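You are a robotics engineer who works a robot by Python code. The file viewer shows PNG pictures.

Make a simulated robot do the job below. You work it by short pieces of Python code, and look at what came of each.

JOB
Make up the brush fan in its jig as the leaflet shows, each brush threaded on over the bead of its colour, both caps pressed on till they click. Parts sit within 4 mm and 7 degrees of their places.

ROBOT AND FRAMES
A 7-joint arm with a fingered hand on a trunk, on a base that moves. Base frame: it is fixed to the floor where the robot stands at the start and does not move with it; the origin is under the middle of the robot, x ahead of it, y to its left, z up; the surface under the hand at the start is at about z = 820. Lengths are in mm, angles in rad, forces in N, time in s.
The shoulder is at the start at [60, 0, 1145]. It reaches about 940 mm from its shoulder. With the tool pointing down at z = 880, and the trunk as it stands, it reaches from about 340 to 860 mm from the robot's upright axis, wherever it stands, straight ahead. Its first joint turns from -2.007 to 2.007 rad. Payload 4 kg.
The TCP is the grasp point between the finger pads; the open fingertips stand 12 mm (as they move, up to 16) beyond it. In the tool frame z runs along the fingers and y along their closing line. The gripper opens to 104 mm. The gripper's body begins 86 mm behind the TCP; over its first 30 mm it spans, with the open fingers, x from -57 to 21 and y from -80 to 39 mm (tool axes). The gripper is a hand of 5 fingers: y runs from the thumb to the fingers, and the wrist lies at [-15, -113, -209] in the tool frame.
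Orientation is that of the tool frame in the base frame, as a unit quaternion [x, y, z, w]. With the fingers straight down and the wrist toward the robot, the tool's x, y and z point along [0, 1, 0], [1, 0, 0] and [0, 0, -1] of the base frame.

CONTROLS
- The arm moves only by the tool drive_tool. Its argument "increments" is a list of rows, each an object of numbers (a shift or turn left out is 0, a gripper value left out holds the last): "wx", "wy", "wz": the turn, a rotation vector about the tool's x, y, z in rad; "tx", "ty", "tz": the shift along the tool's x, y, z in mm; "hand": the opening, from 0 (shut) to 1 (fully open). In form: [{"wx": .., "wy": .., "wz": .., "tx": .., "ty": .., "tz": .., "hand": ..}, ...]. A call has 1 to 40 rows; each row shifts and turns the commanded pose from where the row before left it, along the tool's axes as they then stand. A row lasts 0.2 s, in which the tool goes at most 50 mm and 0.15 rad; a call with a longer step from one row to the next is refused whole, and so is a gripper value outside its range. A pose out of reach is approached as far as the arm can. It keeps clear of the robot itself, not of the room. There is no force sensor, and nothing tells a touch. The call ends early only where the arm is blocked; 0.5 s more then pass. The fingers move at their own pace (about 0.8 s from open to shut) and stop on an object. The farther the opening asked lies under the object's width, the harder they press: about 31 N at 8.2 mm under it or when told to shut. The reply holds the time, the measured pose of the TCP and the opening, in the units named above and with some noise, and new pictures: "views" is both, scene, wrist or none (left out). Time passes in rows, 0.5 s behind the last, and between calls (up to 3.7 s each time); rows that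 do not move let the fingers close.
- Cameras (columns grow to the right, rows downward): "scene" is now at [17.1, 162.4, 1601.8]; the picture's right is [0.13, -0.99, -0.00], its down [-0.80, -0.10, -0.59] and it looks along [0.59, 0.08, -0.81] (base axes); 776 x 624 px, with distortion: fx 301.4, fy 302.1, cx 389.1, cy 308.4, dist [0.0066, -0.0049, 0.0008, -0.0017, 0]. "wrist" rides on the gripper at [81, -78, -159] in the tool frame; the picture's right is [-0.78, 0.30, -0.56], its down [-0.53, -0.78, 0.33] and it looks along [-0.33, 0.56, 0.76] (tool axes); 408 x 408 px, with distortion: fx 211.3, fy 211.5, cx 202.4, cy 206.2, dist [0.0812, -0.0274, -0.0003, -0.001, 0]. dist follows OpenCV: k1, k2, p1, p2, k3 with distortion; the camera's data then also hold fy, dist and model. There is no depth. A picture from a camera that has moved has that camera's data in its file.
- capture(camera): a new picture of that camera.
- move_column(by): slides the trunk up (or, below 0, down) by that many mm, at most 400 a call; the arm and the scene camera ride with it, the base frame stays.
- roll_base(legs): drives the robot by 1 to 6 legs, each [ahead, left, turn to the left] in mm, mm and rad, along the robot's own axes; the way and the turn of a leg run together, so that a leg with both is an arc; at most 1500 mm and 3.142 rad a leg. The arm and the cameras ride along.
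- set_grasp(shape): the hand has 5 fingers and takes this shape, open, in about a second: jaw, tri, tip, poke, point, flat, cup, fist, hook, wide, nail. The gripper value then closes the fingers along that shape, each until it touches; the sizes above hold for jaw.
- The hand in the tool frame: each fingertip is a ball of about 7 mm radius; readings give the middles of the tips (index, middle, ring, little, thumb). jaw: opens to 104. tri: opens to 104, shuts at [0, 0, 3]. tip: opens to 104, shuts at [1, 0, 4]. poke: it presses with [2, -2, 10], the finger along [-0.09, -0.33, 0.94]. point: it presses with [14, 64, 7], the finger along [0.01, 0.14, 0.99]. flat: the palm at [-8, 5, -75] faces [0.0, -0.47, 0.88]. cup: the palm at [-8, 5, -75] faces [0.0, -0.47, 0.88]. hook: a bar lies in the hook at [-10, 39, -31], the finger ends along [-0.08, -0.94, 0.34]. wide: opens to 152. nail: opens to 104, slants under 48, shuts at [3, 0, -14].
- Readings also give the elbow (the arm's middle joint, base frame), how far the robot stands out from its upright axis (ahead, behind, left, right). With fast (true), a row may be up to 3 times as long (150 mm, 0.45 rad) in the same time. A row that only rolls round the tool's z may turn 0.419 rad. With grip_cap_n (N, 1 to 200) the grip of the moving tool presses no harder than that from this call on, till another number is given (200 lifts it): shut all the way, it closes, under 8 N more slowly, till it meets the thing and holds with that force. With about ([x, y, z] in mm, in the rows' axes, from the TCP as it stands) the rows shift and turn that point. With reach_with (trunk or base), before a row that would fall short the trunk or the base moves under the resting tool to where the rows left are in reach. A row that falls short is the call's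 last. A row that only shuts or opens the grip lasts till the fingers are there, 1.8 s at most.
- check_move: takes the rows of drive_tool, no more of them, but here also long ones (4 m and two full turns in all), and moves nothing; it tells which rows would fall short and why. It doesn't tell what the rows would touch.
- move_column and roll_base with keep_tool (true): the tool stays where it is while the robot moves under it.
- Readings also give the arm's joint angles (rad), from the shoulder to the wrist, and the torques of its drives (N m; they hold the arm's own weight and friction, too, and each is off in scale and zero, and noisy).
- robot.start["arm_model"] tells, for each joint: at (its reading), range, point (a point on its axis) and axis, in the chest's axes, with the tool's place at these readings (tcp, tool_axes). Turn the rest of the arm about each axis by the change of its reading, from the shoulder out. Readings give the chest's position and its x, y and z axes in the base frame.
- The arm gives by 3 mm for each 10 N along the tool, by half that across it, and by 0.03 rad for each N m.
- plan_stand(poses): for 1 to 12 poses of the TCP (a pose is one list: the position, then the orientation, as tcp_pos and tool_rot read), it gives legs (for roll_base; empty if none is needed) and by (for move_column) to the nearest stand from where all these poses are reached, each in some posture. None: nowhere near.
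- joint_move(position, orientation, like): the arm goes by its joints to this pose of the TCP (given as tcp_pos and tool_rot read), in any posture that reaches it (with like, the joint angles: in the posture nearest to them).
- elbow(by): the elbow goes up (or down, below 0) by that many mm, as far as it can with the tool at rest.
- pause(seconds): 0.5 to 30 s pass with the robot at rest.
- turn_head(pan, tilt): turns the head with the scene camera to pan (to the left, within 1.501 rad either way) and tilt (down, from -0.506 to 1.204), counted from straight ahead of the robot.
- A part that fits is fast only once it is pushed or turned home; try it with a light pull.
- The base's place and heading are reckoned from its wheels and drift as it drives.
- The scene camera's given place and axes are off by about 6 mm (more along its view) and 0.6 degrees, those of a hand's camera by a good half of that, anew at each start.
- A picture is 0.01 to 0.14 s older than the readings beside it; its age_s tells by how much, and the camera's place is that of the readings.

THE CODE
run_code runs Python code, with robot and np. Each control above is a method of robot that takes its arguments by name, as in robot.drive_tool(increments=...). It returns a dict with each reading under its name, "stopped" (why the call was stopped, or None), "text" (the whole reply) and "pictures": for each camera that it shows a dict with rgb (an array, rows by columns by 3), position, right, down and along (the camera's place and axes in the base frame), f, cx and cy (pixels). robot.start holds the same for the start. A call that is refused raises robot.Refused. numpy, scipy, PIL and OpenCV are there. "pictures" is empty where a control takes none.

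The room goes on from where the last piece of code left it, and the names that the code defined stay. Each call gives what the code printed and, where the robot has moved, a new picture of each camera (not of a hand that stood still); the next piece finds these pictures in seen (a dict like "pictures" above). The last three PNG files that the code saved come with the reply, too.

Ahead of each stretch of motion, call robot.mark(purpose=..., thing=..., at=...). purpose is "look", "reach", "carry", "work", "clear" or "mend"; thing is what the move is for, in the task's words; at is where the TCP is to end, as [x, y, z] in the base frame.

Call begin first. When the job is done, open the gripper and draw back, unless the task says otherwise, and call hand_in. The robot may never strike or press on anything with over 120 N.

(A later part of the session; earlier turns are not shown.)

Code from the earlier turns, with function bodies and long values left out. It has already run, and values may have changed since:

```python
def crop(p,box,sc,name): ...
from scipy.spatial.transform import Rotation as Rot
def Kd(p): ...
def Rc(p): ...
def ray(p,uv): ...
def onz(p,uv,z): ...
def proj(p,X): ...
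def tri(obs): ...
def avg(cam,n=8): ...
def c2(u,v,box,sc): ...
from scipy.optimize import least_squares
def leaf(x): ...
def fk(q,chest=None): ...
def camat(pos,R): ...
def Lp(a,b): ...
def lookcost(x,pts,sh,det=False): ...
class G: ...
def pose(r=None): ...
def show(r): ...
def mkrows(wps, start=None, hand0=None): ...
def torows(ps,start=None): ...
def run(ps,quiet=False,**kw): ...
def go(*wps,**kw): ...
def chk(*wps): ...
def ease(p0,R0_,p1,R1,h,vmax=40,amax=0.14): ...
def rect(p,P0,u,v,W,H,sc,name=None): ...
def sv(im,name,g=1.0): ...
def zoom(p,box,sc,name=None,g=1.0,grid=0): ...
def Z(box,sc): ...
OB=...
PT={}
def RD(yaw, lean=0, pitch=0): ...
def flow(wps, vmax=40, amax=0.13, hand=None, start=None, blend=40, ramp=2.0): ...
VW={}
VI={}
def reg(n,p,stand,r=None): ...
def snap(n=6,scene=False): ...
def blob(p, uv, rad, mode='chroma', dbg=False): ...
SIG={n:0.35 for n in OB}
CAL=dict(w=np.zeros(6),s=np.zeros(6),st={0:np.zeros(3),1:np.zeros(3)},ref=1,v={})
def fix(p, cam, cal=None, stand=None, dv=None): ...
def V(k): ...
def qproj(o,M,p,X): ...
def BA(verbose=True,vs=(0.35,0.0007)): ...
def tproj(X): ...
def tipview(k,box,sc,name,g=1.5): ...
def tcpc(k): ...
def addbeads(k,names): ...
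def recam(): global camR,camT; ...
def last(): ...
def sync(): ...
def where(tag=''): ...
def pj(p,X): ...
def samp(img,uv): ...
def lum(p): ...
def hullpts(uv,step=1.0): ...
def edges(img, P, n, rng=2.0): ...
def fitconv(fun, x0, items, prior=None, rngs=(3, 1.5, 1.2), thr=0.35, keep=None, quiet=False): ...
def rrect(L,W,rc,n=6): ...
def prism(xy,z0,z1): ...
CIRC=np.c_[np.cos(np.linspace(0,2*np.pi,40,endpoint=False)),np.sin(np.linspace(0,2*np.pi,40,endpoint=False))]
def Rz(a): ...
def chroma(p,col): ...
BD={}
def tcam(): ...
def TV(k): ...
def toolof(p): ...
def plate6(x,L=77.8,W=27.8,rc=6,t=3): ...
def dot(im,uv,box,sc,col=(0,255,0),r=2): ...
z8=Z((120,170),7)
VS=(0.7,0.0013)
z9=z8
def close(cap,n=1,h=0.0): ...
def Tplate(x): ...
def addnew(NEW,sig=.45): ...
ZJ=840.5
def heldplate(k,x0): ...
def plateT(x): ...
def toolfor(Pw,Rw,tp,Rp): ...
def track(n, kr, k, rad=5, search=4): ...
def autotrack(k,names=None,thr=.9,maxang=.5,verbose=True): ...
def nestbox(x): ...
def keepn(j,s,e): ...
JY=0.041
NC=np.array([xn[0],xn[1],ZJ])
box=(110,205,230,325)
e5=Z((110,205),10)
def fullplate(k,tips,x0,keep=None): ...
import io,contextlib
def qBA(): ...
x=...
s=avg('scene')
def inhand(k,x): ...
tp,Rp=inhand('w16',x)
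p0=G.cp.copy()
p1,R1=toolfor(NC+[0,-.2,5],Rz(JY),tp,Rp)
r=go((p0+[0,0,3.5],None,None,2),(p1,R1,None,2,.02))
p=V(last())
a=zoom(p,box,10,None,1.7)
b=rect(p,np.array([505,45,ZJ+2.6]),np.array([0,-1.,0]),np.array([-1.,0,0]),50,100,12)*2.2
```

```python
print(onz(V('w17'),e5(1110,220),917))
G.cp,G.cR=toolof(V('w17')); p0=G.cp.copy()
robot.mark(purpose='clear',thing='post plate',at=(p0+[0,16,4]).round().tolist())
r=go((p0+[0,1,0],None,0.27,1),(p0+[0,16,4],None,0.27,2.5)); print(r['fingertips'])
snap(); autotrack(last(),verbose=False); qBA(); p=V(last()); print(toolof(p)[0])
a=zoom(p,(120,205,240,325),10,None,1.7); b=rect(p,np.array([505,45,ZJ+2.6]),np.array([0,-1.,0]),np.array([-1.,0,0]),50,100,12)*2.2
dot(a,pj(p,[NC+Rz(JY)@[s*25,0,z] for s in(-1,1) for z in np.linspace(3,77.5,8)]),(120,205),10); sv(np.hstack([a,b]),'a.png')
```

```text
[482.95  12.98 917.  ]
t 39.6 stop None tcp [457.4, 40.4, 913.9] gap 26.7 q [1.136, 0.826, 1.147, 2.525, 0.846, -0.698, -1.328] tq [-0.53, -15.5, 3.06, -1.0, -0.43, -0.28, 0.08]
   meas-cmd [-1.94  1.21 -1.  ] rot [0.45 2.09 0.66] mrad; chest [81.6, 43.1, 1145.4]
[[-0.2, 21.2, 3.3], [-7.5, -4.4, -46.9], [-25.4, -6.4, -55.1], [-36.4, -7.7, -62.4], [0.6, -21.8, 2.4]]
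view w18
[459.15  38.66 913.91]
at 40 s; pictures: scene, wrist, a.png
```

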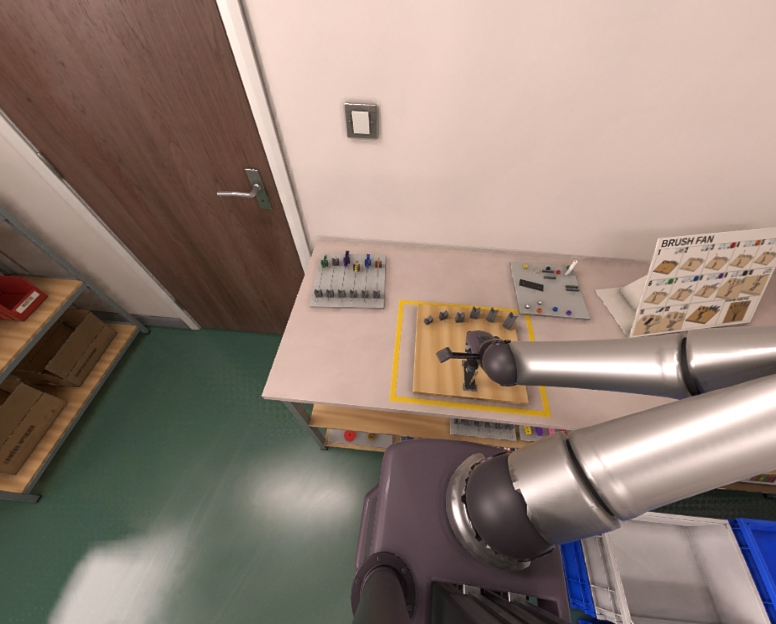

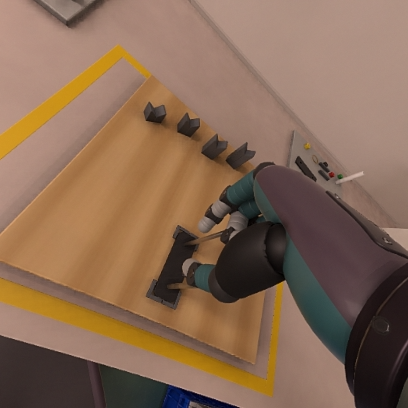

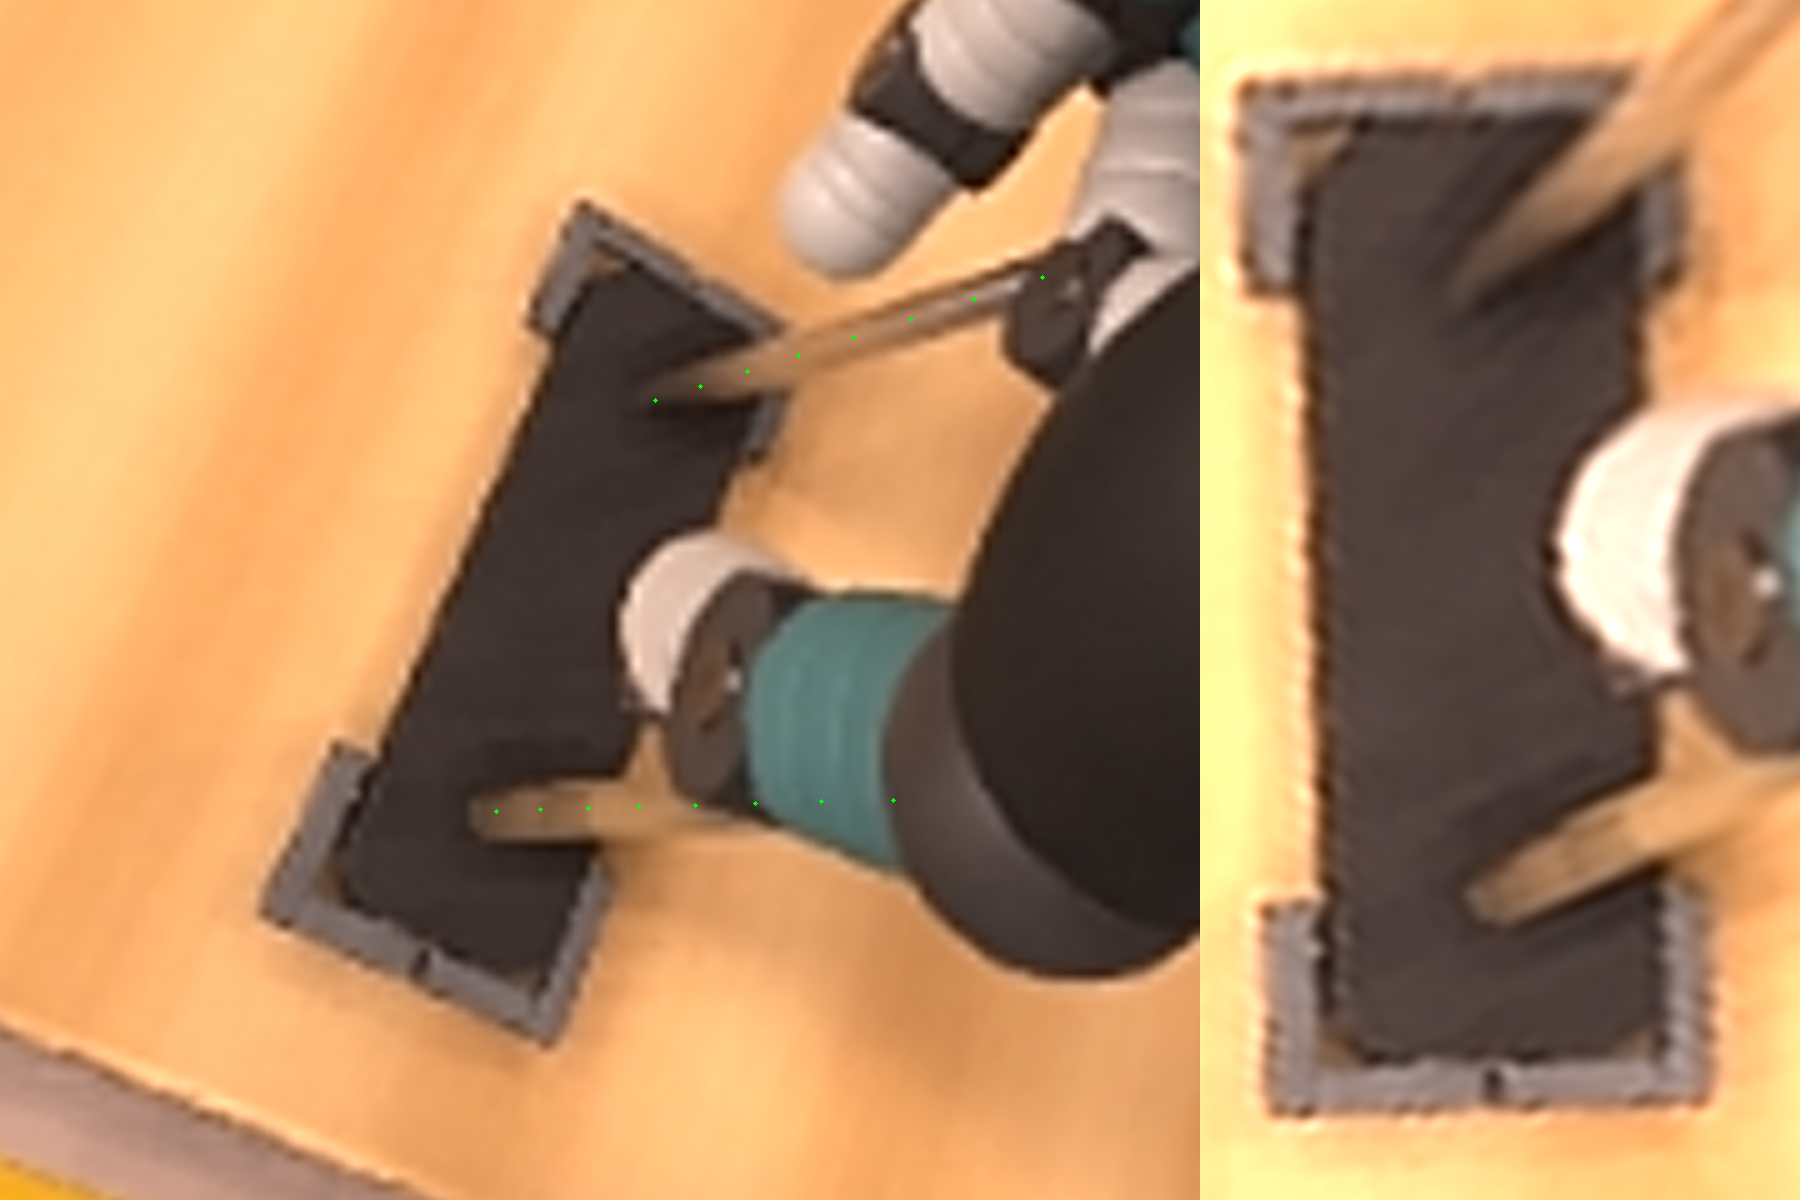

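```python
G.cp,G.cR=toolof(V('w18')); p0=G.cp.copy()
robot.mark(purpose='clear',thing='post plate',at=[480,35,965])
r=run(flow([(p0+[0,2,30],None),((478,35,965),RD(0.1,0,0.1))],vmax=22,blend=15,hand=0.25))
snap(scene=True); autotrack(last(),verbose=False); qBA(); p=V(last()); print(toolof(p)[0])
box=(100,220,230,340); a=zoom(p,box,10,None,1.7,10)
dot(a,pj(p,[NC+Rz(JY)@[s*25,0,z] for s in(-1,1) for z in np.linspace(3,77.5,8)]),box,10); sv(a,'a.png')
print(Rot.from_matrix(RD(0,0,.5)).apply([0,0,-1]))
```

```text
t 41.0 stop None tcp [477.8, 38.7, 966.6] gap 26.0 q [1.365, 0.602, 1.272, 2.461, 1.058, -0.276, -1.52] tq [0.48, -11.9, 2.36, -3.08, -0.21, 0.19, -0.03]
   meas-cmd [-0.2  3.7  1.6] rot [-0.81  0.38  4.89] mrad; chest [81.4, 43.1, 1145.3]
view w19
[477.76  35.25 965.45]
[-0.   -0.48  0.88]
at 41 s; pictures: scene, wrist, a.png
```

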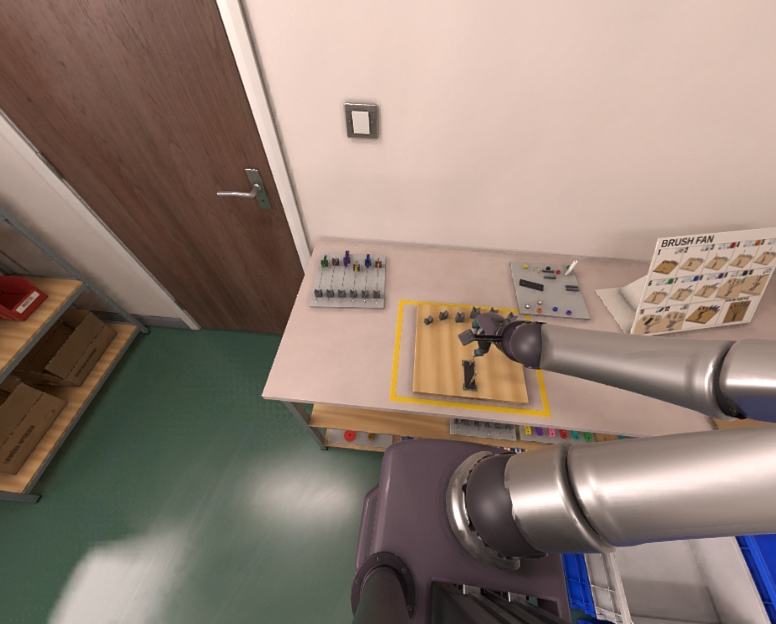

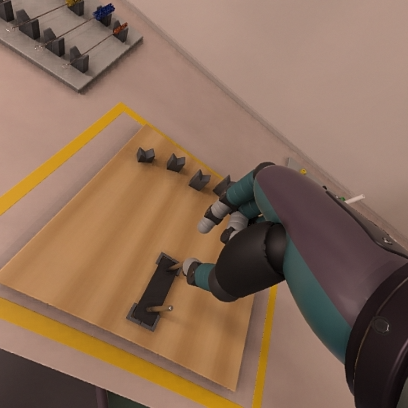

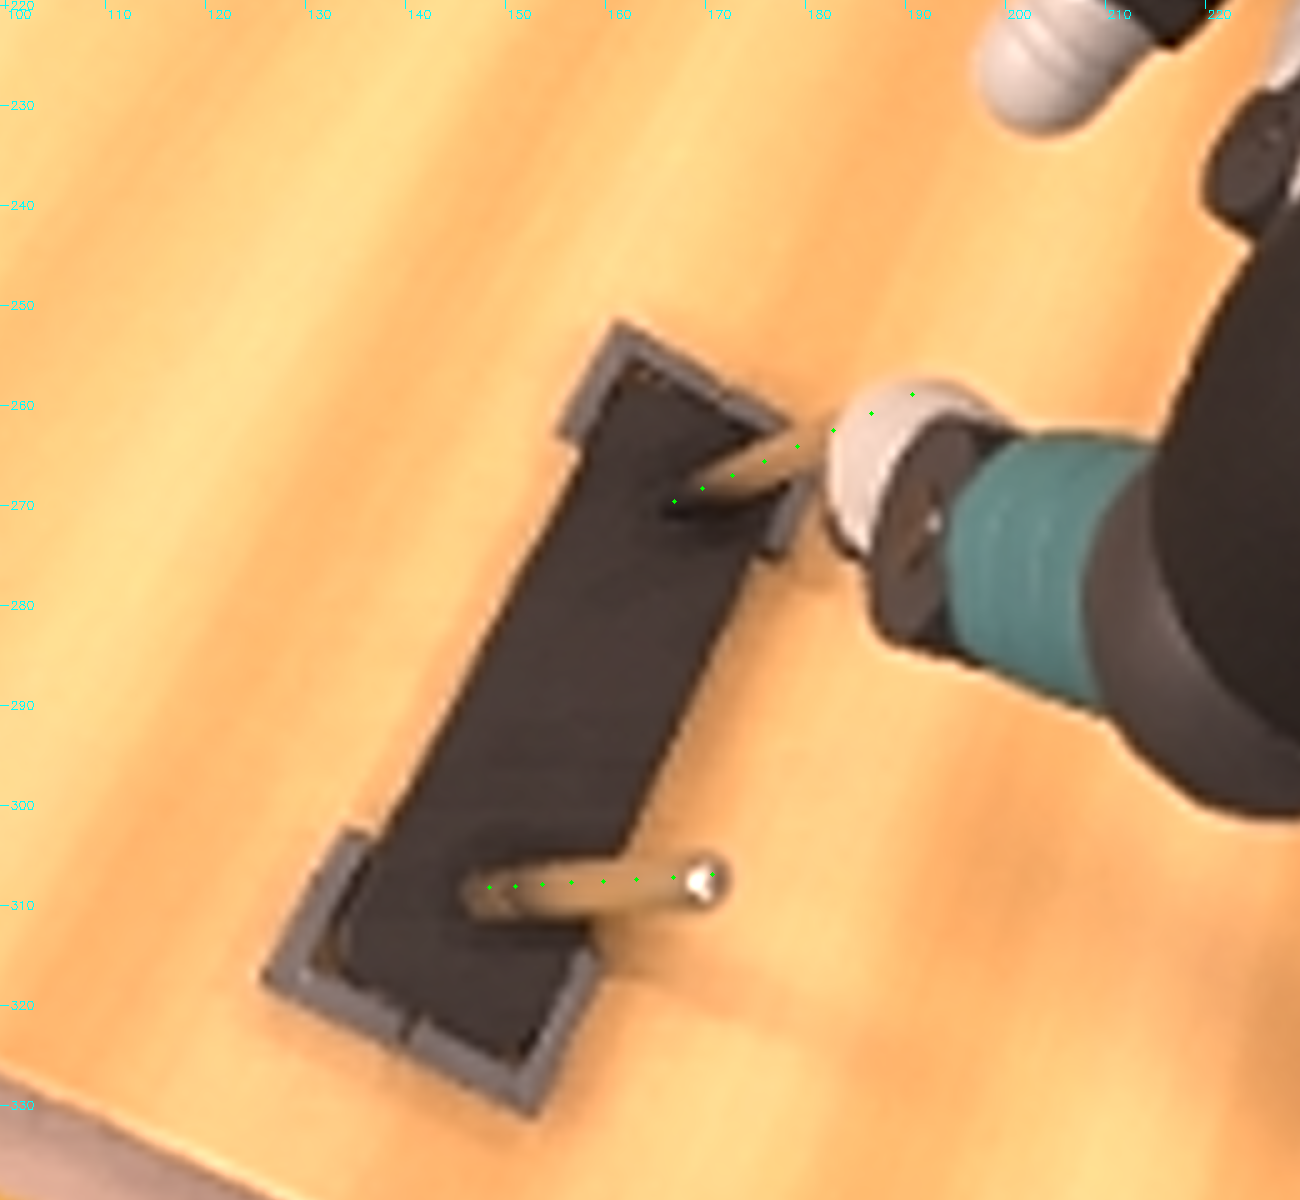

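```python
OB['postN']=dict(w19=Z((100,220),10)(703,881)); SIG['postN']=.3; PT['postN']=onz(V('w19'),OB['postN']['w19'],917.7); print(PT['postN'])
zoom(VW['w19'],(0,0,150,100),10,'a.png',1.7,10)
def RP(yaw,th,lean=0): return RD(yaw,lean,-th)
def odo(p,R):
    # map frame -> the frame that the robot reckons in at this stand
    e=CAL['st'][G.stand]; return Rz(-e[2])@(np.array(p)-[e[0],e[1],0]),Rz(-e[2])@R
G.cp,G.cR=toolof(V('w19'))
Rr=RP(np.radians(25),np.radians(35)); B=PT['red']; print(B)
chk(((700,-150,985),RP(.3,.35)),(B+[0,0,75],Rr),(B+[0,0,6],Rr))
```

```text
[430.15  20.2  917.7 ]
[ 891.57 -299.77  834.75]
every row is in reach
fingertips at the last pose, as now bent (base frame): [[910.0, -291.0, 839.0], [879.0, -281.0, 885.0], [880.0, -290.0, 902.0], [881.0, -296.0, 913.0], [873.0, -308.0, 839.0]]
at 41 s; pictures: scene, wrist, a.png
```

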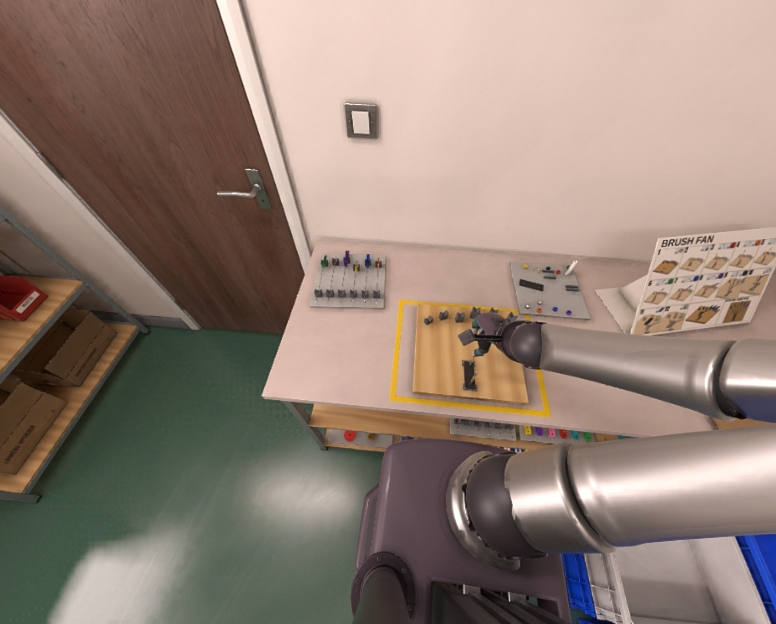

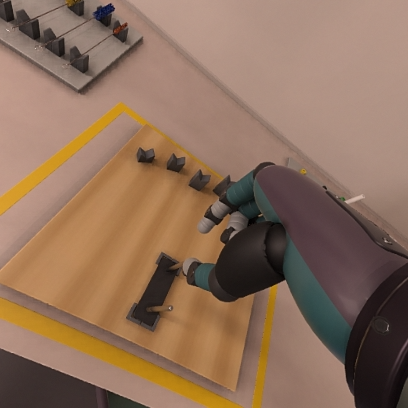

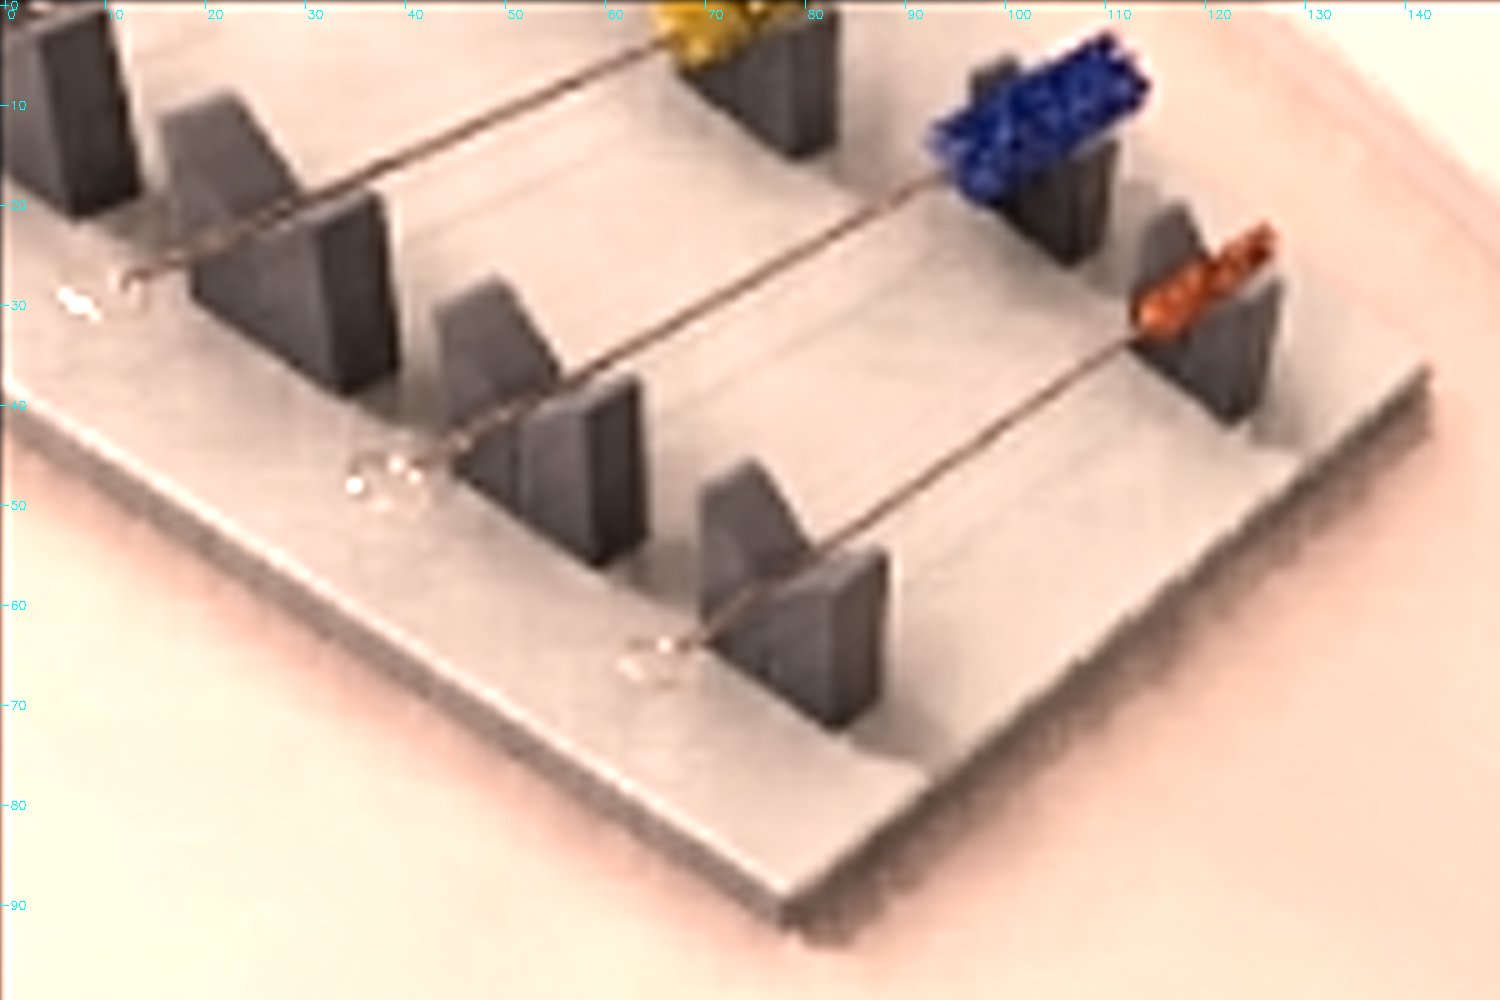

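```python
ZT=830.5
PIN=np.array([0.2,-0.3,3.0])   # middle between the two tips, tool frame
def pinchpose(P,R): return np.array(P)-R@PIN
gp=pinchpose([B[0],B[1],ZT+7.0],Rr)
robot.mark(purpose='reach',thing='red bead',at=gp.round().tolist())
r=run(flow([((690,-130,975),RP(.3,.38)),(gp+[-14,12,75],Rr),(gp+[0,0,35],Rr)],vmax=38,blend=30))
snap(); k=last(); addbeads(k,['yellow','red','green']); autotrack(k); zoom(VW[k],(60,100,300,320),5,'a.png',1.5,10);
```

```text
t 45.8 stop None tcp [889.0, -296.3, 875.0] gap 26.0 q [0.363, 1.428, -0.312, 0.581, 1.007, 0.412, -1.705] tq [-0.15, -38.92, -0.53, -6.31, 0.41, -0.71, 0.02]
   meas-cmd [-2.18  1.94 -0.07] rot [ 4.86  0.3  -2.61] mrad; chest [83.2, 42.5, 1145.2]
view w20
yellow [0.9  1.82]; red [0.45 0.48]; green [-1.39 -3.33]; 
w20 [('tpD', 0.97, array([2.9, 0.6]))]
at 46 s; pictures: scene, wrist, a.png
```

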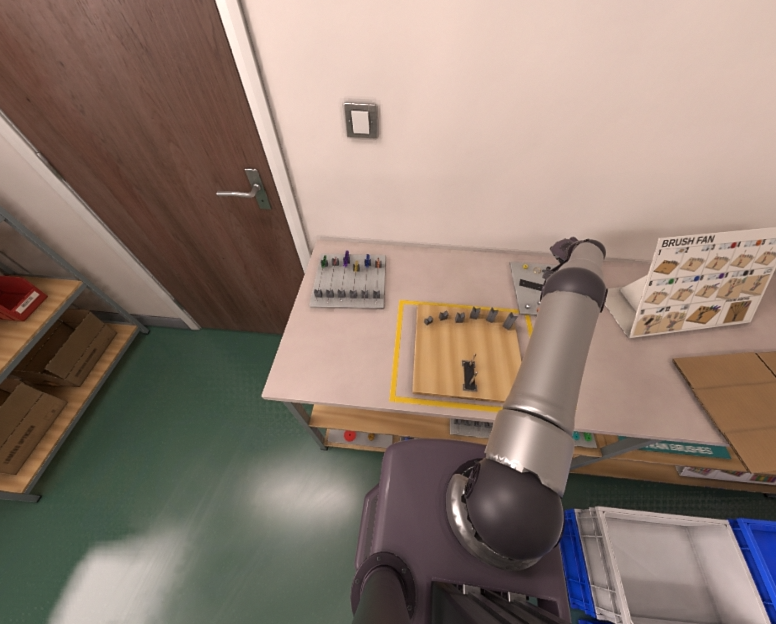

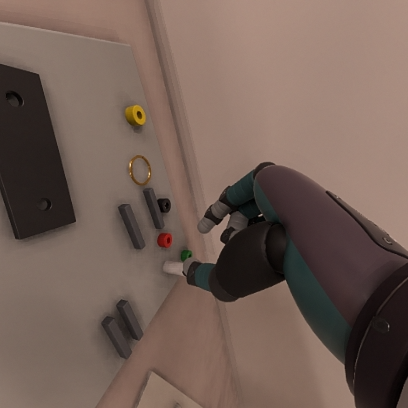

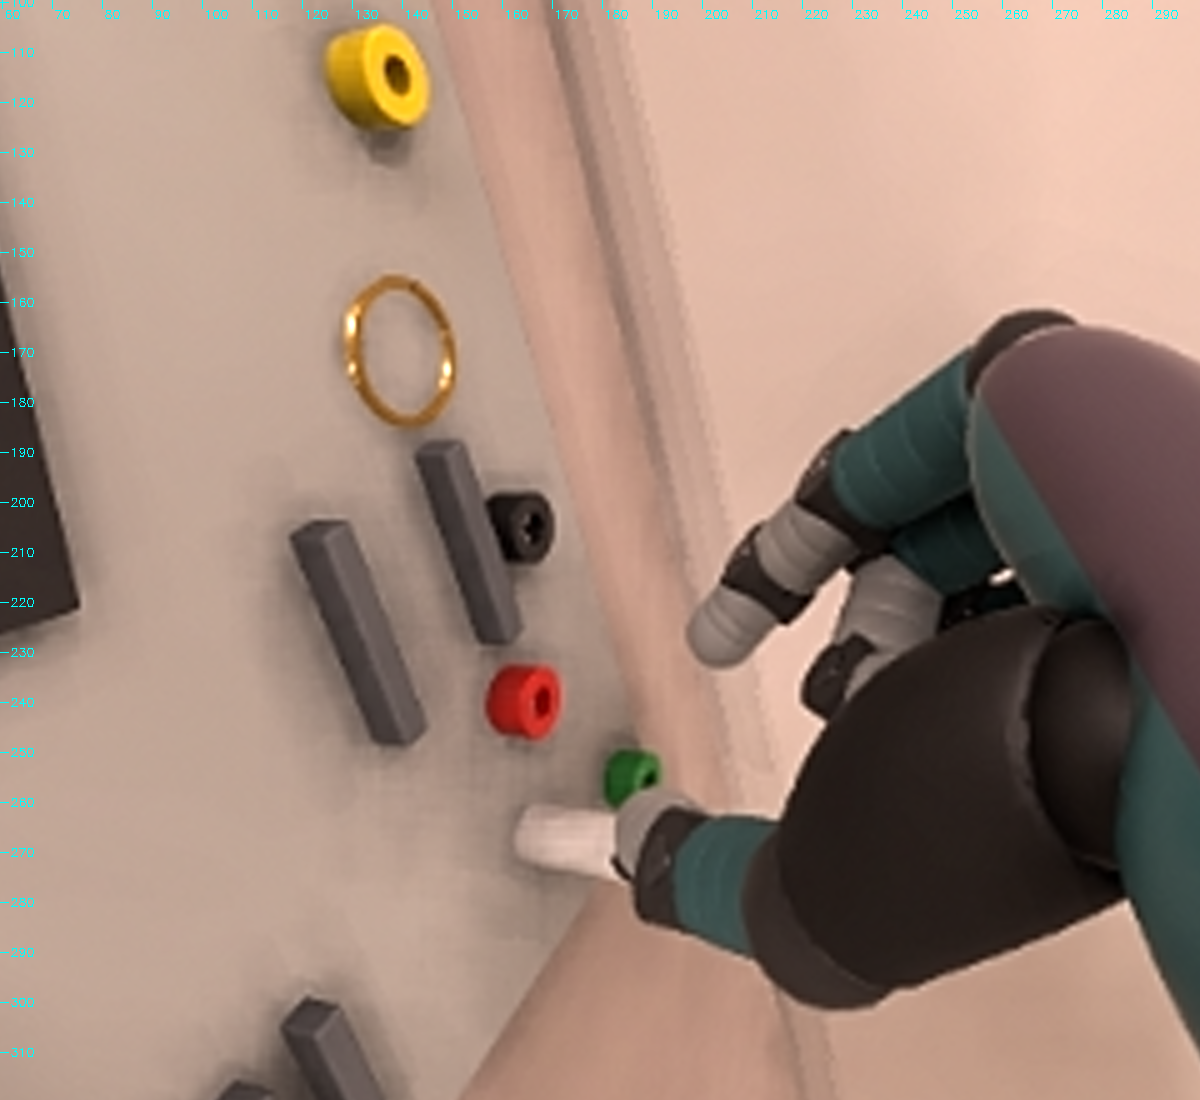

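```python
OB['green'].pop('w20'); OB['tpD'].pop('w20')
f5=Z((60,100),5); OB['ring']['w20']=f5(400,351); OB['black']['w20']=f5(519,527)
qBA(); p=V('w20'); print(CAL['v']['w20'],toolof(p)[0],PT['red'],PT['yellow'],PT['ring'],PT['black'])
def lin(p,n):
    im=p['rgbf']
    return {'red':im[...,0]*.3-im[...,1],'orange':im[...,0]*.6-im[...,2]-.3*im[...,1],'yellow':.4*im[...,0]-im[...,2],'green':-im[...,0],'blue':-im[...,0],'purple':-im[...,1],'black':-lum(p)}[n]
for n in ['red','yellow','black']:
    kk=['w20','w5','w6','w8']
    BD[n]=fitconv(lambda x,j:[prism(CIRC*x[3],-x[4]/2,x[4]/2)+x[:3]],np.r_[PT[n],7,8],[(V(k),[lin(VW[k],n)]) for k in kk]); print(n,BD[n],PT[n])
box=(110,95,200,260); im=zoom(p,box,8,None,1.5)
for n in ['red','yellow','black']: x=BD[n]; dot(im,pj(p,prism(CIRC*x[3],-x[4]/2,x[4]/2)+x[:3]),box,8,r=1); dot(im,pj(p,prism(CIRC*2.75,x[4]/2,x[4]/2)+x[:3]),box,8,r=1)
b=zoom(p,(0,55,90,220),8,None,2.5,10)
sv(np.hstack([im,b]),'a.png')
```

```text
[-0.36  0.47  0.25  0.    0.    0.  ] [ 889.86 -298.49  874.9 ] [ 891.8  -299.81  834.59] [ 901.14 -187.72  834.51] [ 890.86 -228.49  831.42] [ 903.52 -267.62  835.31]
fit n 144 med px 0.08
red [ 891.94 -299.95  834.37    6.84    7.57] [ 891.8  -299.81  834.59]
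fit n 168 med px 0.19
yellow [ 902.67 -188.07  833.03    6.65    8.2 ] [ 901.14 -187.72  834.51]
fit n 126 med px 0.17
black [ 903.3  -267.59  835.76    6.84    5.83] [ 903.52 -267.62  835.31]
at 46 s; pictures: a.png
```

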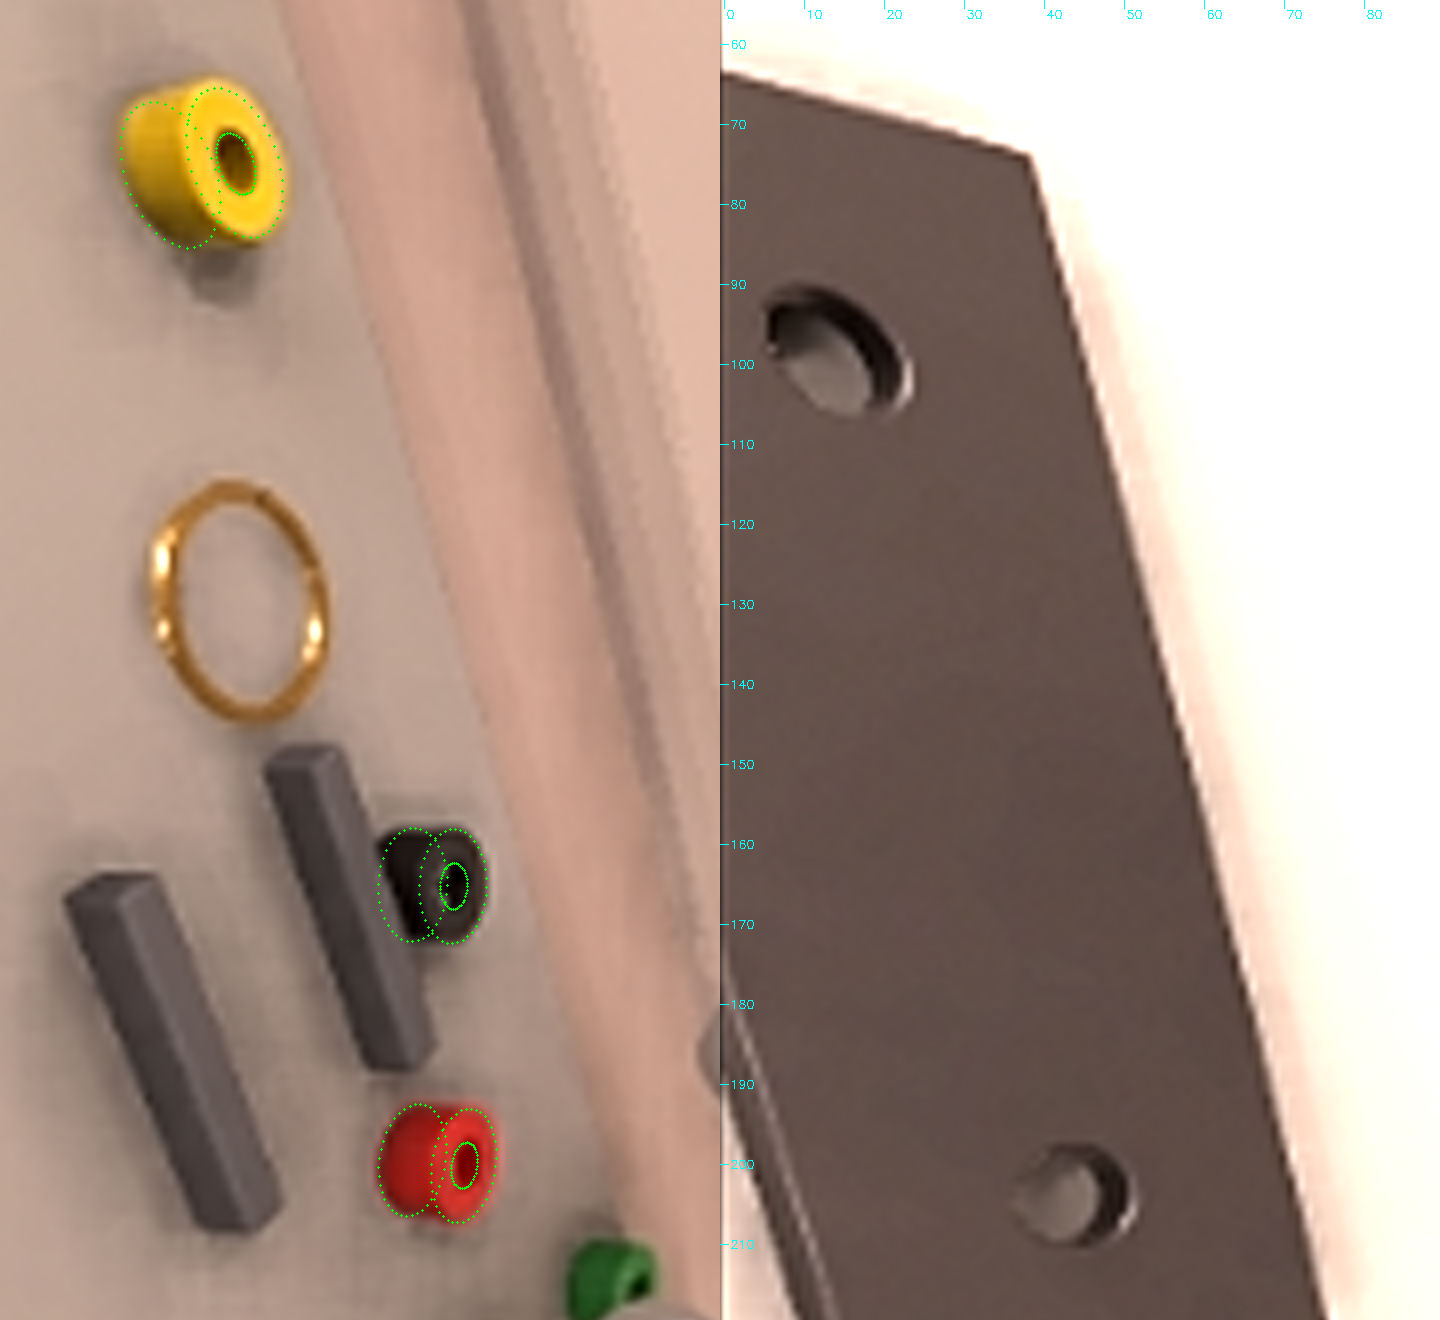

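```python
def cur(): G.cp,G.cR=toolof(V(last()))
def PnP(k,sp=(0.7,0.0013),extra=None,verbose=True):
    # place one view against the fixed map; prior: mean of the picture's pose and the reading
    names=[n for n in OB if k in OB[n] and len(OB[n])>=3]
    base=fix(VW[k],k[0],stand=VI[k]['stand']); e=CAL['st'][VI[k]['stand']] if VI[k]['stand']!=CAL['ref'] else np.zeros(3)
    m0=np.zeros(6)
    if k[0]=='w' and VI[k]['r'] is not None:
        pr,Rr_=pose(VI[k]['r']); pc,Rk=tcpc(k); t=tcam()['position']
        m0=np.r_[((pr+Rr_@t)-(pc+Rk@t))*.3,Rot.from_matrix(Rr_@Rk.T).as_rotvec()*.2]
    def cam(dv): return fix(VW[k],k[0],stand=VI[k]['stand'],dv=dv)
    def f(dv):
        p=cam(dv); r=[(dv-m0)/np.repeat(sp,3)]
        if names: r.append(((pj(p,[PT[n] for n in names])-[OB[n][k] for n in names])/np.array([max(SIG[n],.25) for n in names])[:,None]).ravel())
        if extra: r.append(extra(p))
        return np.concatenate(r)
    r=least_squares(f,m0,loss='soft_l1',x_scale=np.repeat(sp,3)); CAL['v'][k]=r.x
    if verbose: print(k,len(names),'feats; dv',r.x*[1,1,1,1e3,1e3,1e3],'tcp',toolof(V(k))[0] if k[0]=='w' else '')
B=np.array([891.9,-299.9,834.4]); cur()
gp=pinchpose([B[0],B[1],ZT+6.9],Rr)
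r=run(flow([(gp,Rr)],vmax=10))
snap(); k=last(); addbeads(k,['yellow']); autotrack(k,['ring','black','holeL','holeR']); PnP(k)
p,R=toolof(V(k)); ft=np.array(r['fingertips'])[[0,4]]; print('tips',p+ft@R.T,'mid',p+ft.mean(0)@R.T)
box=(150,190,250,290); im=zoom(V(k),box,11,None,1.5); dot(im,pj(V(k),prism(CIRC*7,-4,4)+B),box,11,r=1); sv(im,'a.png')
```

```text
t 47.3 stop None tcp [891.0, -296.1, 841.3] gap 26.0 q [0.377, 1.508, -0.291, 0.513, 1.002, 0.389, -1.721] tq [0.7, -36.44, -0.61, -6.19, 0.22, -0.47, 0.06]
   meas-cmd [-0.51  2.26  1.33] rot [-4.17 -2.29  5.12] mrad; chest [83.1, 42.5, 1145.2]
view w21
yellow [-1.7   1.36]; 
w21 []
w21 1 feats; dv [ 0.1   0.63  1.32 -0.35 -0.96  0.16] tcp [ 891.17 -298.3   842.28]
tips [[ 909.82 -291.68  839.14]
 [ 872.87 -308.51  839.75]] mid [ 891.35 -300.09  839.44]
at 47 s; pictures: scene, wrist, a.png
```

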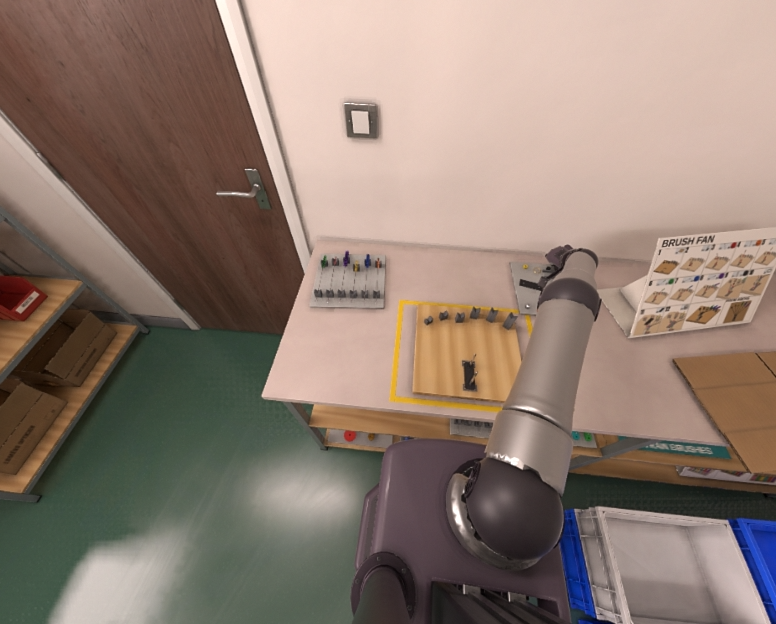

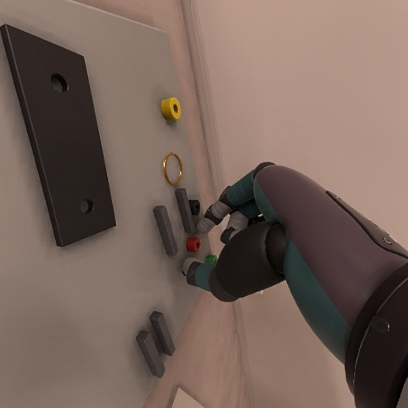

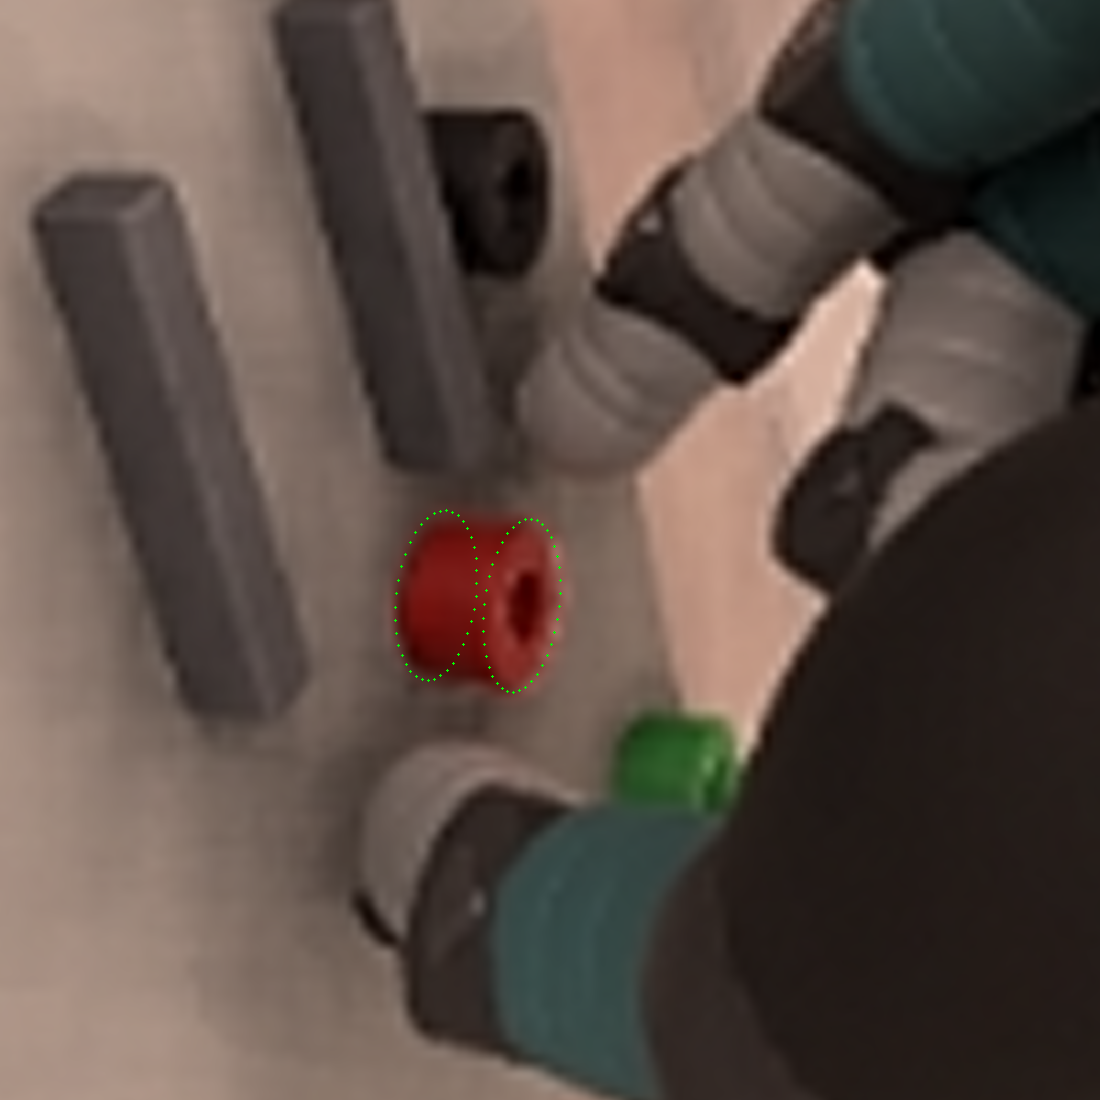

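```python
print(r['fingertips']); cur(); p0=G.cp.copy()
r=run([(p0+[0.4,0.2,-2.0],G.cR,0.25)]*2+[(p0+[0.4,0.2,-2.0],G.cR,0.0)],grip_cap_n=5); print(r['fingertips'])
snap(); k=last(); addbeads(k,['yellow']); PnP(k)
p,R=toolof(V(k)); ft=np.array(r['fingertips'])[[0,4]]; print('tips',p+ft@R.T,'mid',p+ft.mean(0)@R.T)
box=(150,190,250,290); im=zoom(V(k),box,11,None,1.5); dot(im,pj(V(k),prism(CIRC*7,-4,4)+B),box,11,r=1); sv(im,'a.png')
```

```text
[[0.2, 19.7, 3.7], [-7.5, -4.4, -46.9], [-24.9, -6.5, -54.9], [-36.4, -7.7, -62.4], [0.3, -20.9, 2.9]]
t 48.8 stop None tcp [894.9, -296.2, 840.7] gap 9.4 q [0.375, 1.515, -0.298, 0.497, 0.998, 0.391, -1.709] tq [0.94, -33.85, -0.51, -4.27, 0.13, -0.29, 0.04]
   meas-cmd [3.33 1.9  0.42] rot [-1.98 -3.89  3.2 ] mrad; chest [82.9, 42.7, 1145.2]
[[-0.3, 12.6, 5.2], [-7.5, -4.4, -46.9], [-24.9, -6.5, -54.9], [-36.4, -7.7, -62.4], [-0.1, -14.0, 2.6]]
view w22
yellow [-3.17 -1.16]; 
w22 1 feats; dv [ 0.68 -1.02  1.76  0.37 -0.77 -0.37] tcp [ 894.02 -297.49  842.39]
tips [[ 906.81 -295.02  838.33]
 [ 882.06 -304.93  840.31]] mid [ 894.43 -299.97  839.32]
at 49 s; pictures: scene, wrist, a.png
```

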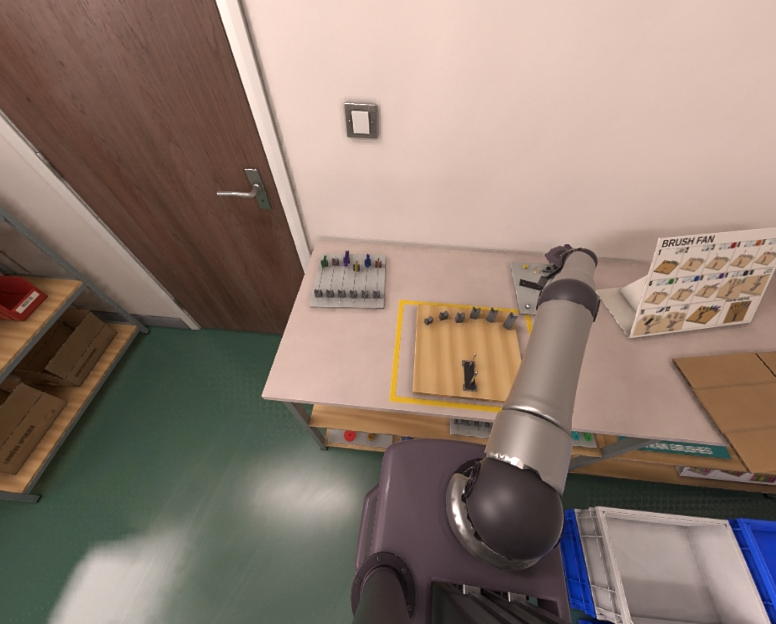

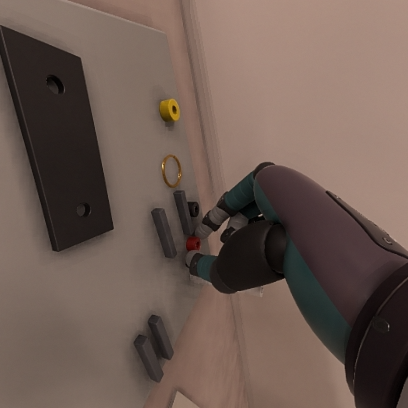

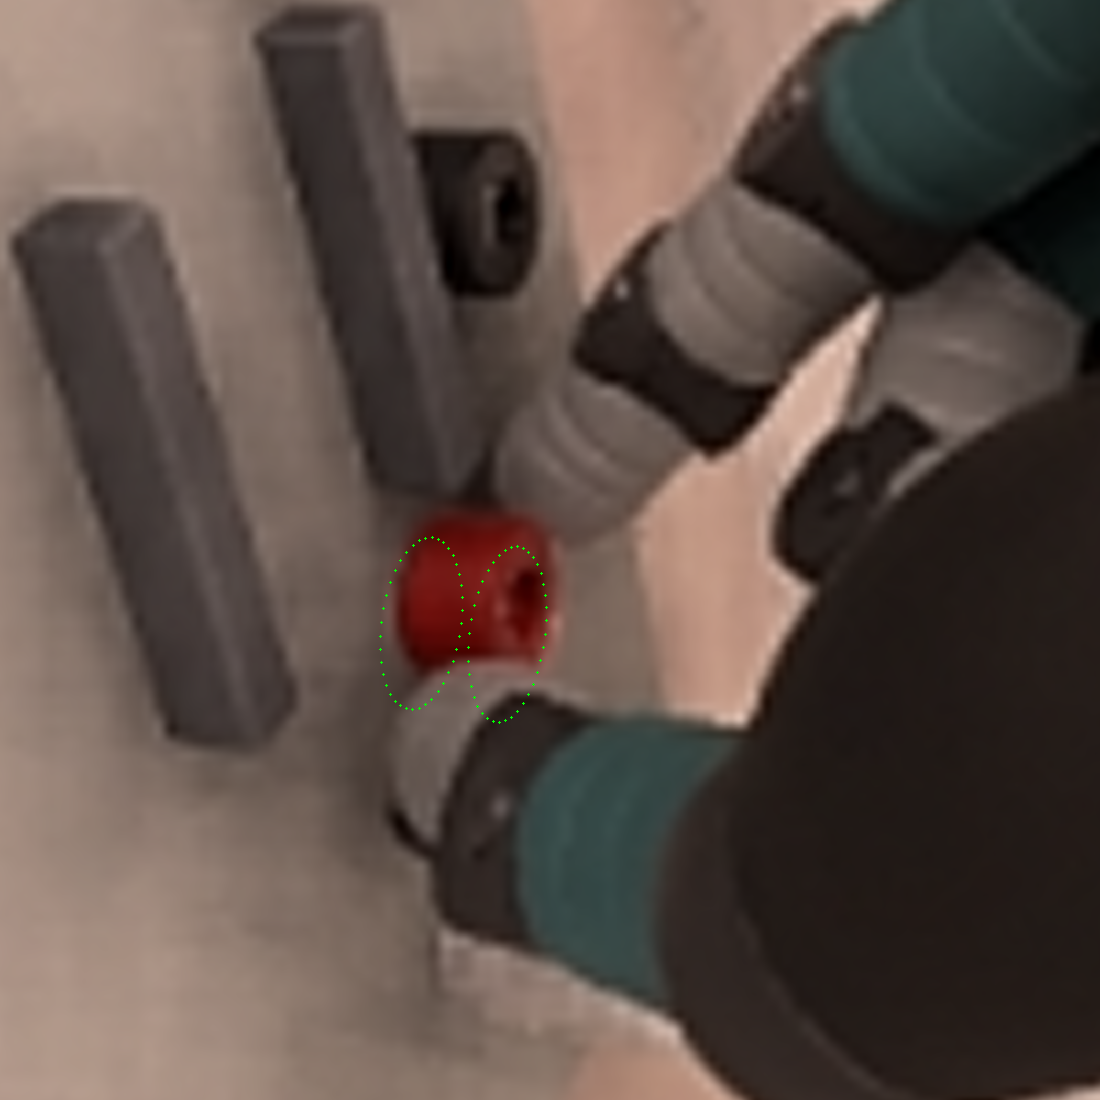

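```python
cur(); p0=G.cp.copy()
robot.mark(purpose='carry',thing='red bead',at=[481,22,905])
r=run(flow([(p0+[-2,0,35],None),(p0+[-18,14,80],None)],vmax=18,blend=15)); print(r['fingertips'])
snap(); k=last(); addbeads(k,['yellow','green']); PnP(k)
def beadpts(x,r=7,h=8): return prism(CIRC*r,-h/2,h/2)@Rot.from_rotvec([x[3],x[4],0]).as_matrix().T
T=TV(k); box=(175,225,220,270); sv(zoom(T,box,24,None,1.7,5),'a.png')
```

```text
t 50.8 stop None tcp [875.4, -283.7, 919.7] gap 0.3 q [0.333, 1.262, -0.288, 0.789, 1.054, 0.387, -1.806] tq [0.03, -37.64, -1.16, -6.26, 0.28, -0.46, 0.13]
   meas-cmd [-0.62 -0.21 -2.69] rot [ 1.    5.06 -0.29] mrad; chest [83.0, 42.4, 1145.3]
[[2.0, 2.8, 3.6], [-8.5, -2.8, -51.7], [-24.9, -7.6, -60.5], [-36.4, -7.8, -64.5], [-0.5, -6.8, 3.5]]
view w23
yellow [-0.52  0.93]; green [-1.   -1.69]; 
w23 2 feats; dv [-0.98  0.57  1.96 -0.59 -0.04  0.1 ] tcp [ 873.38 -284.31  920.85]
at 51 s; pictures: scene, wrist, a.png
```

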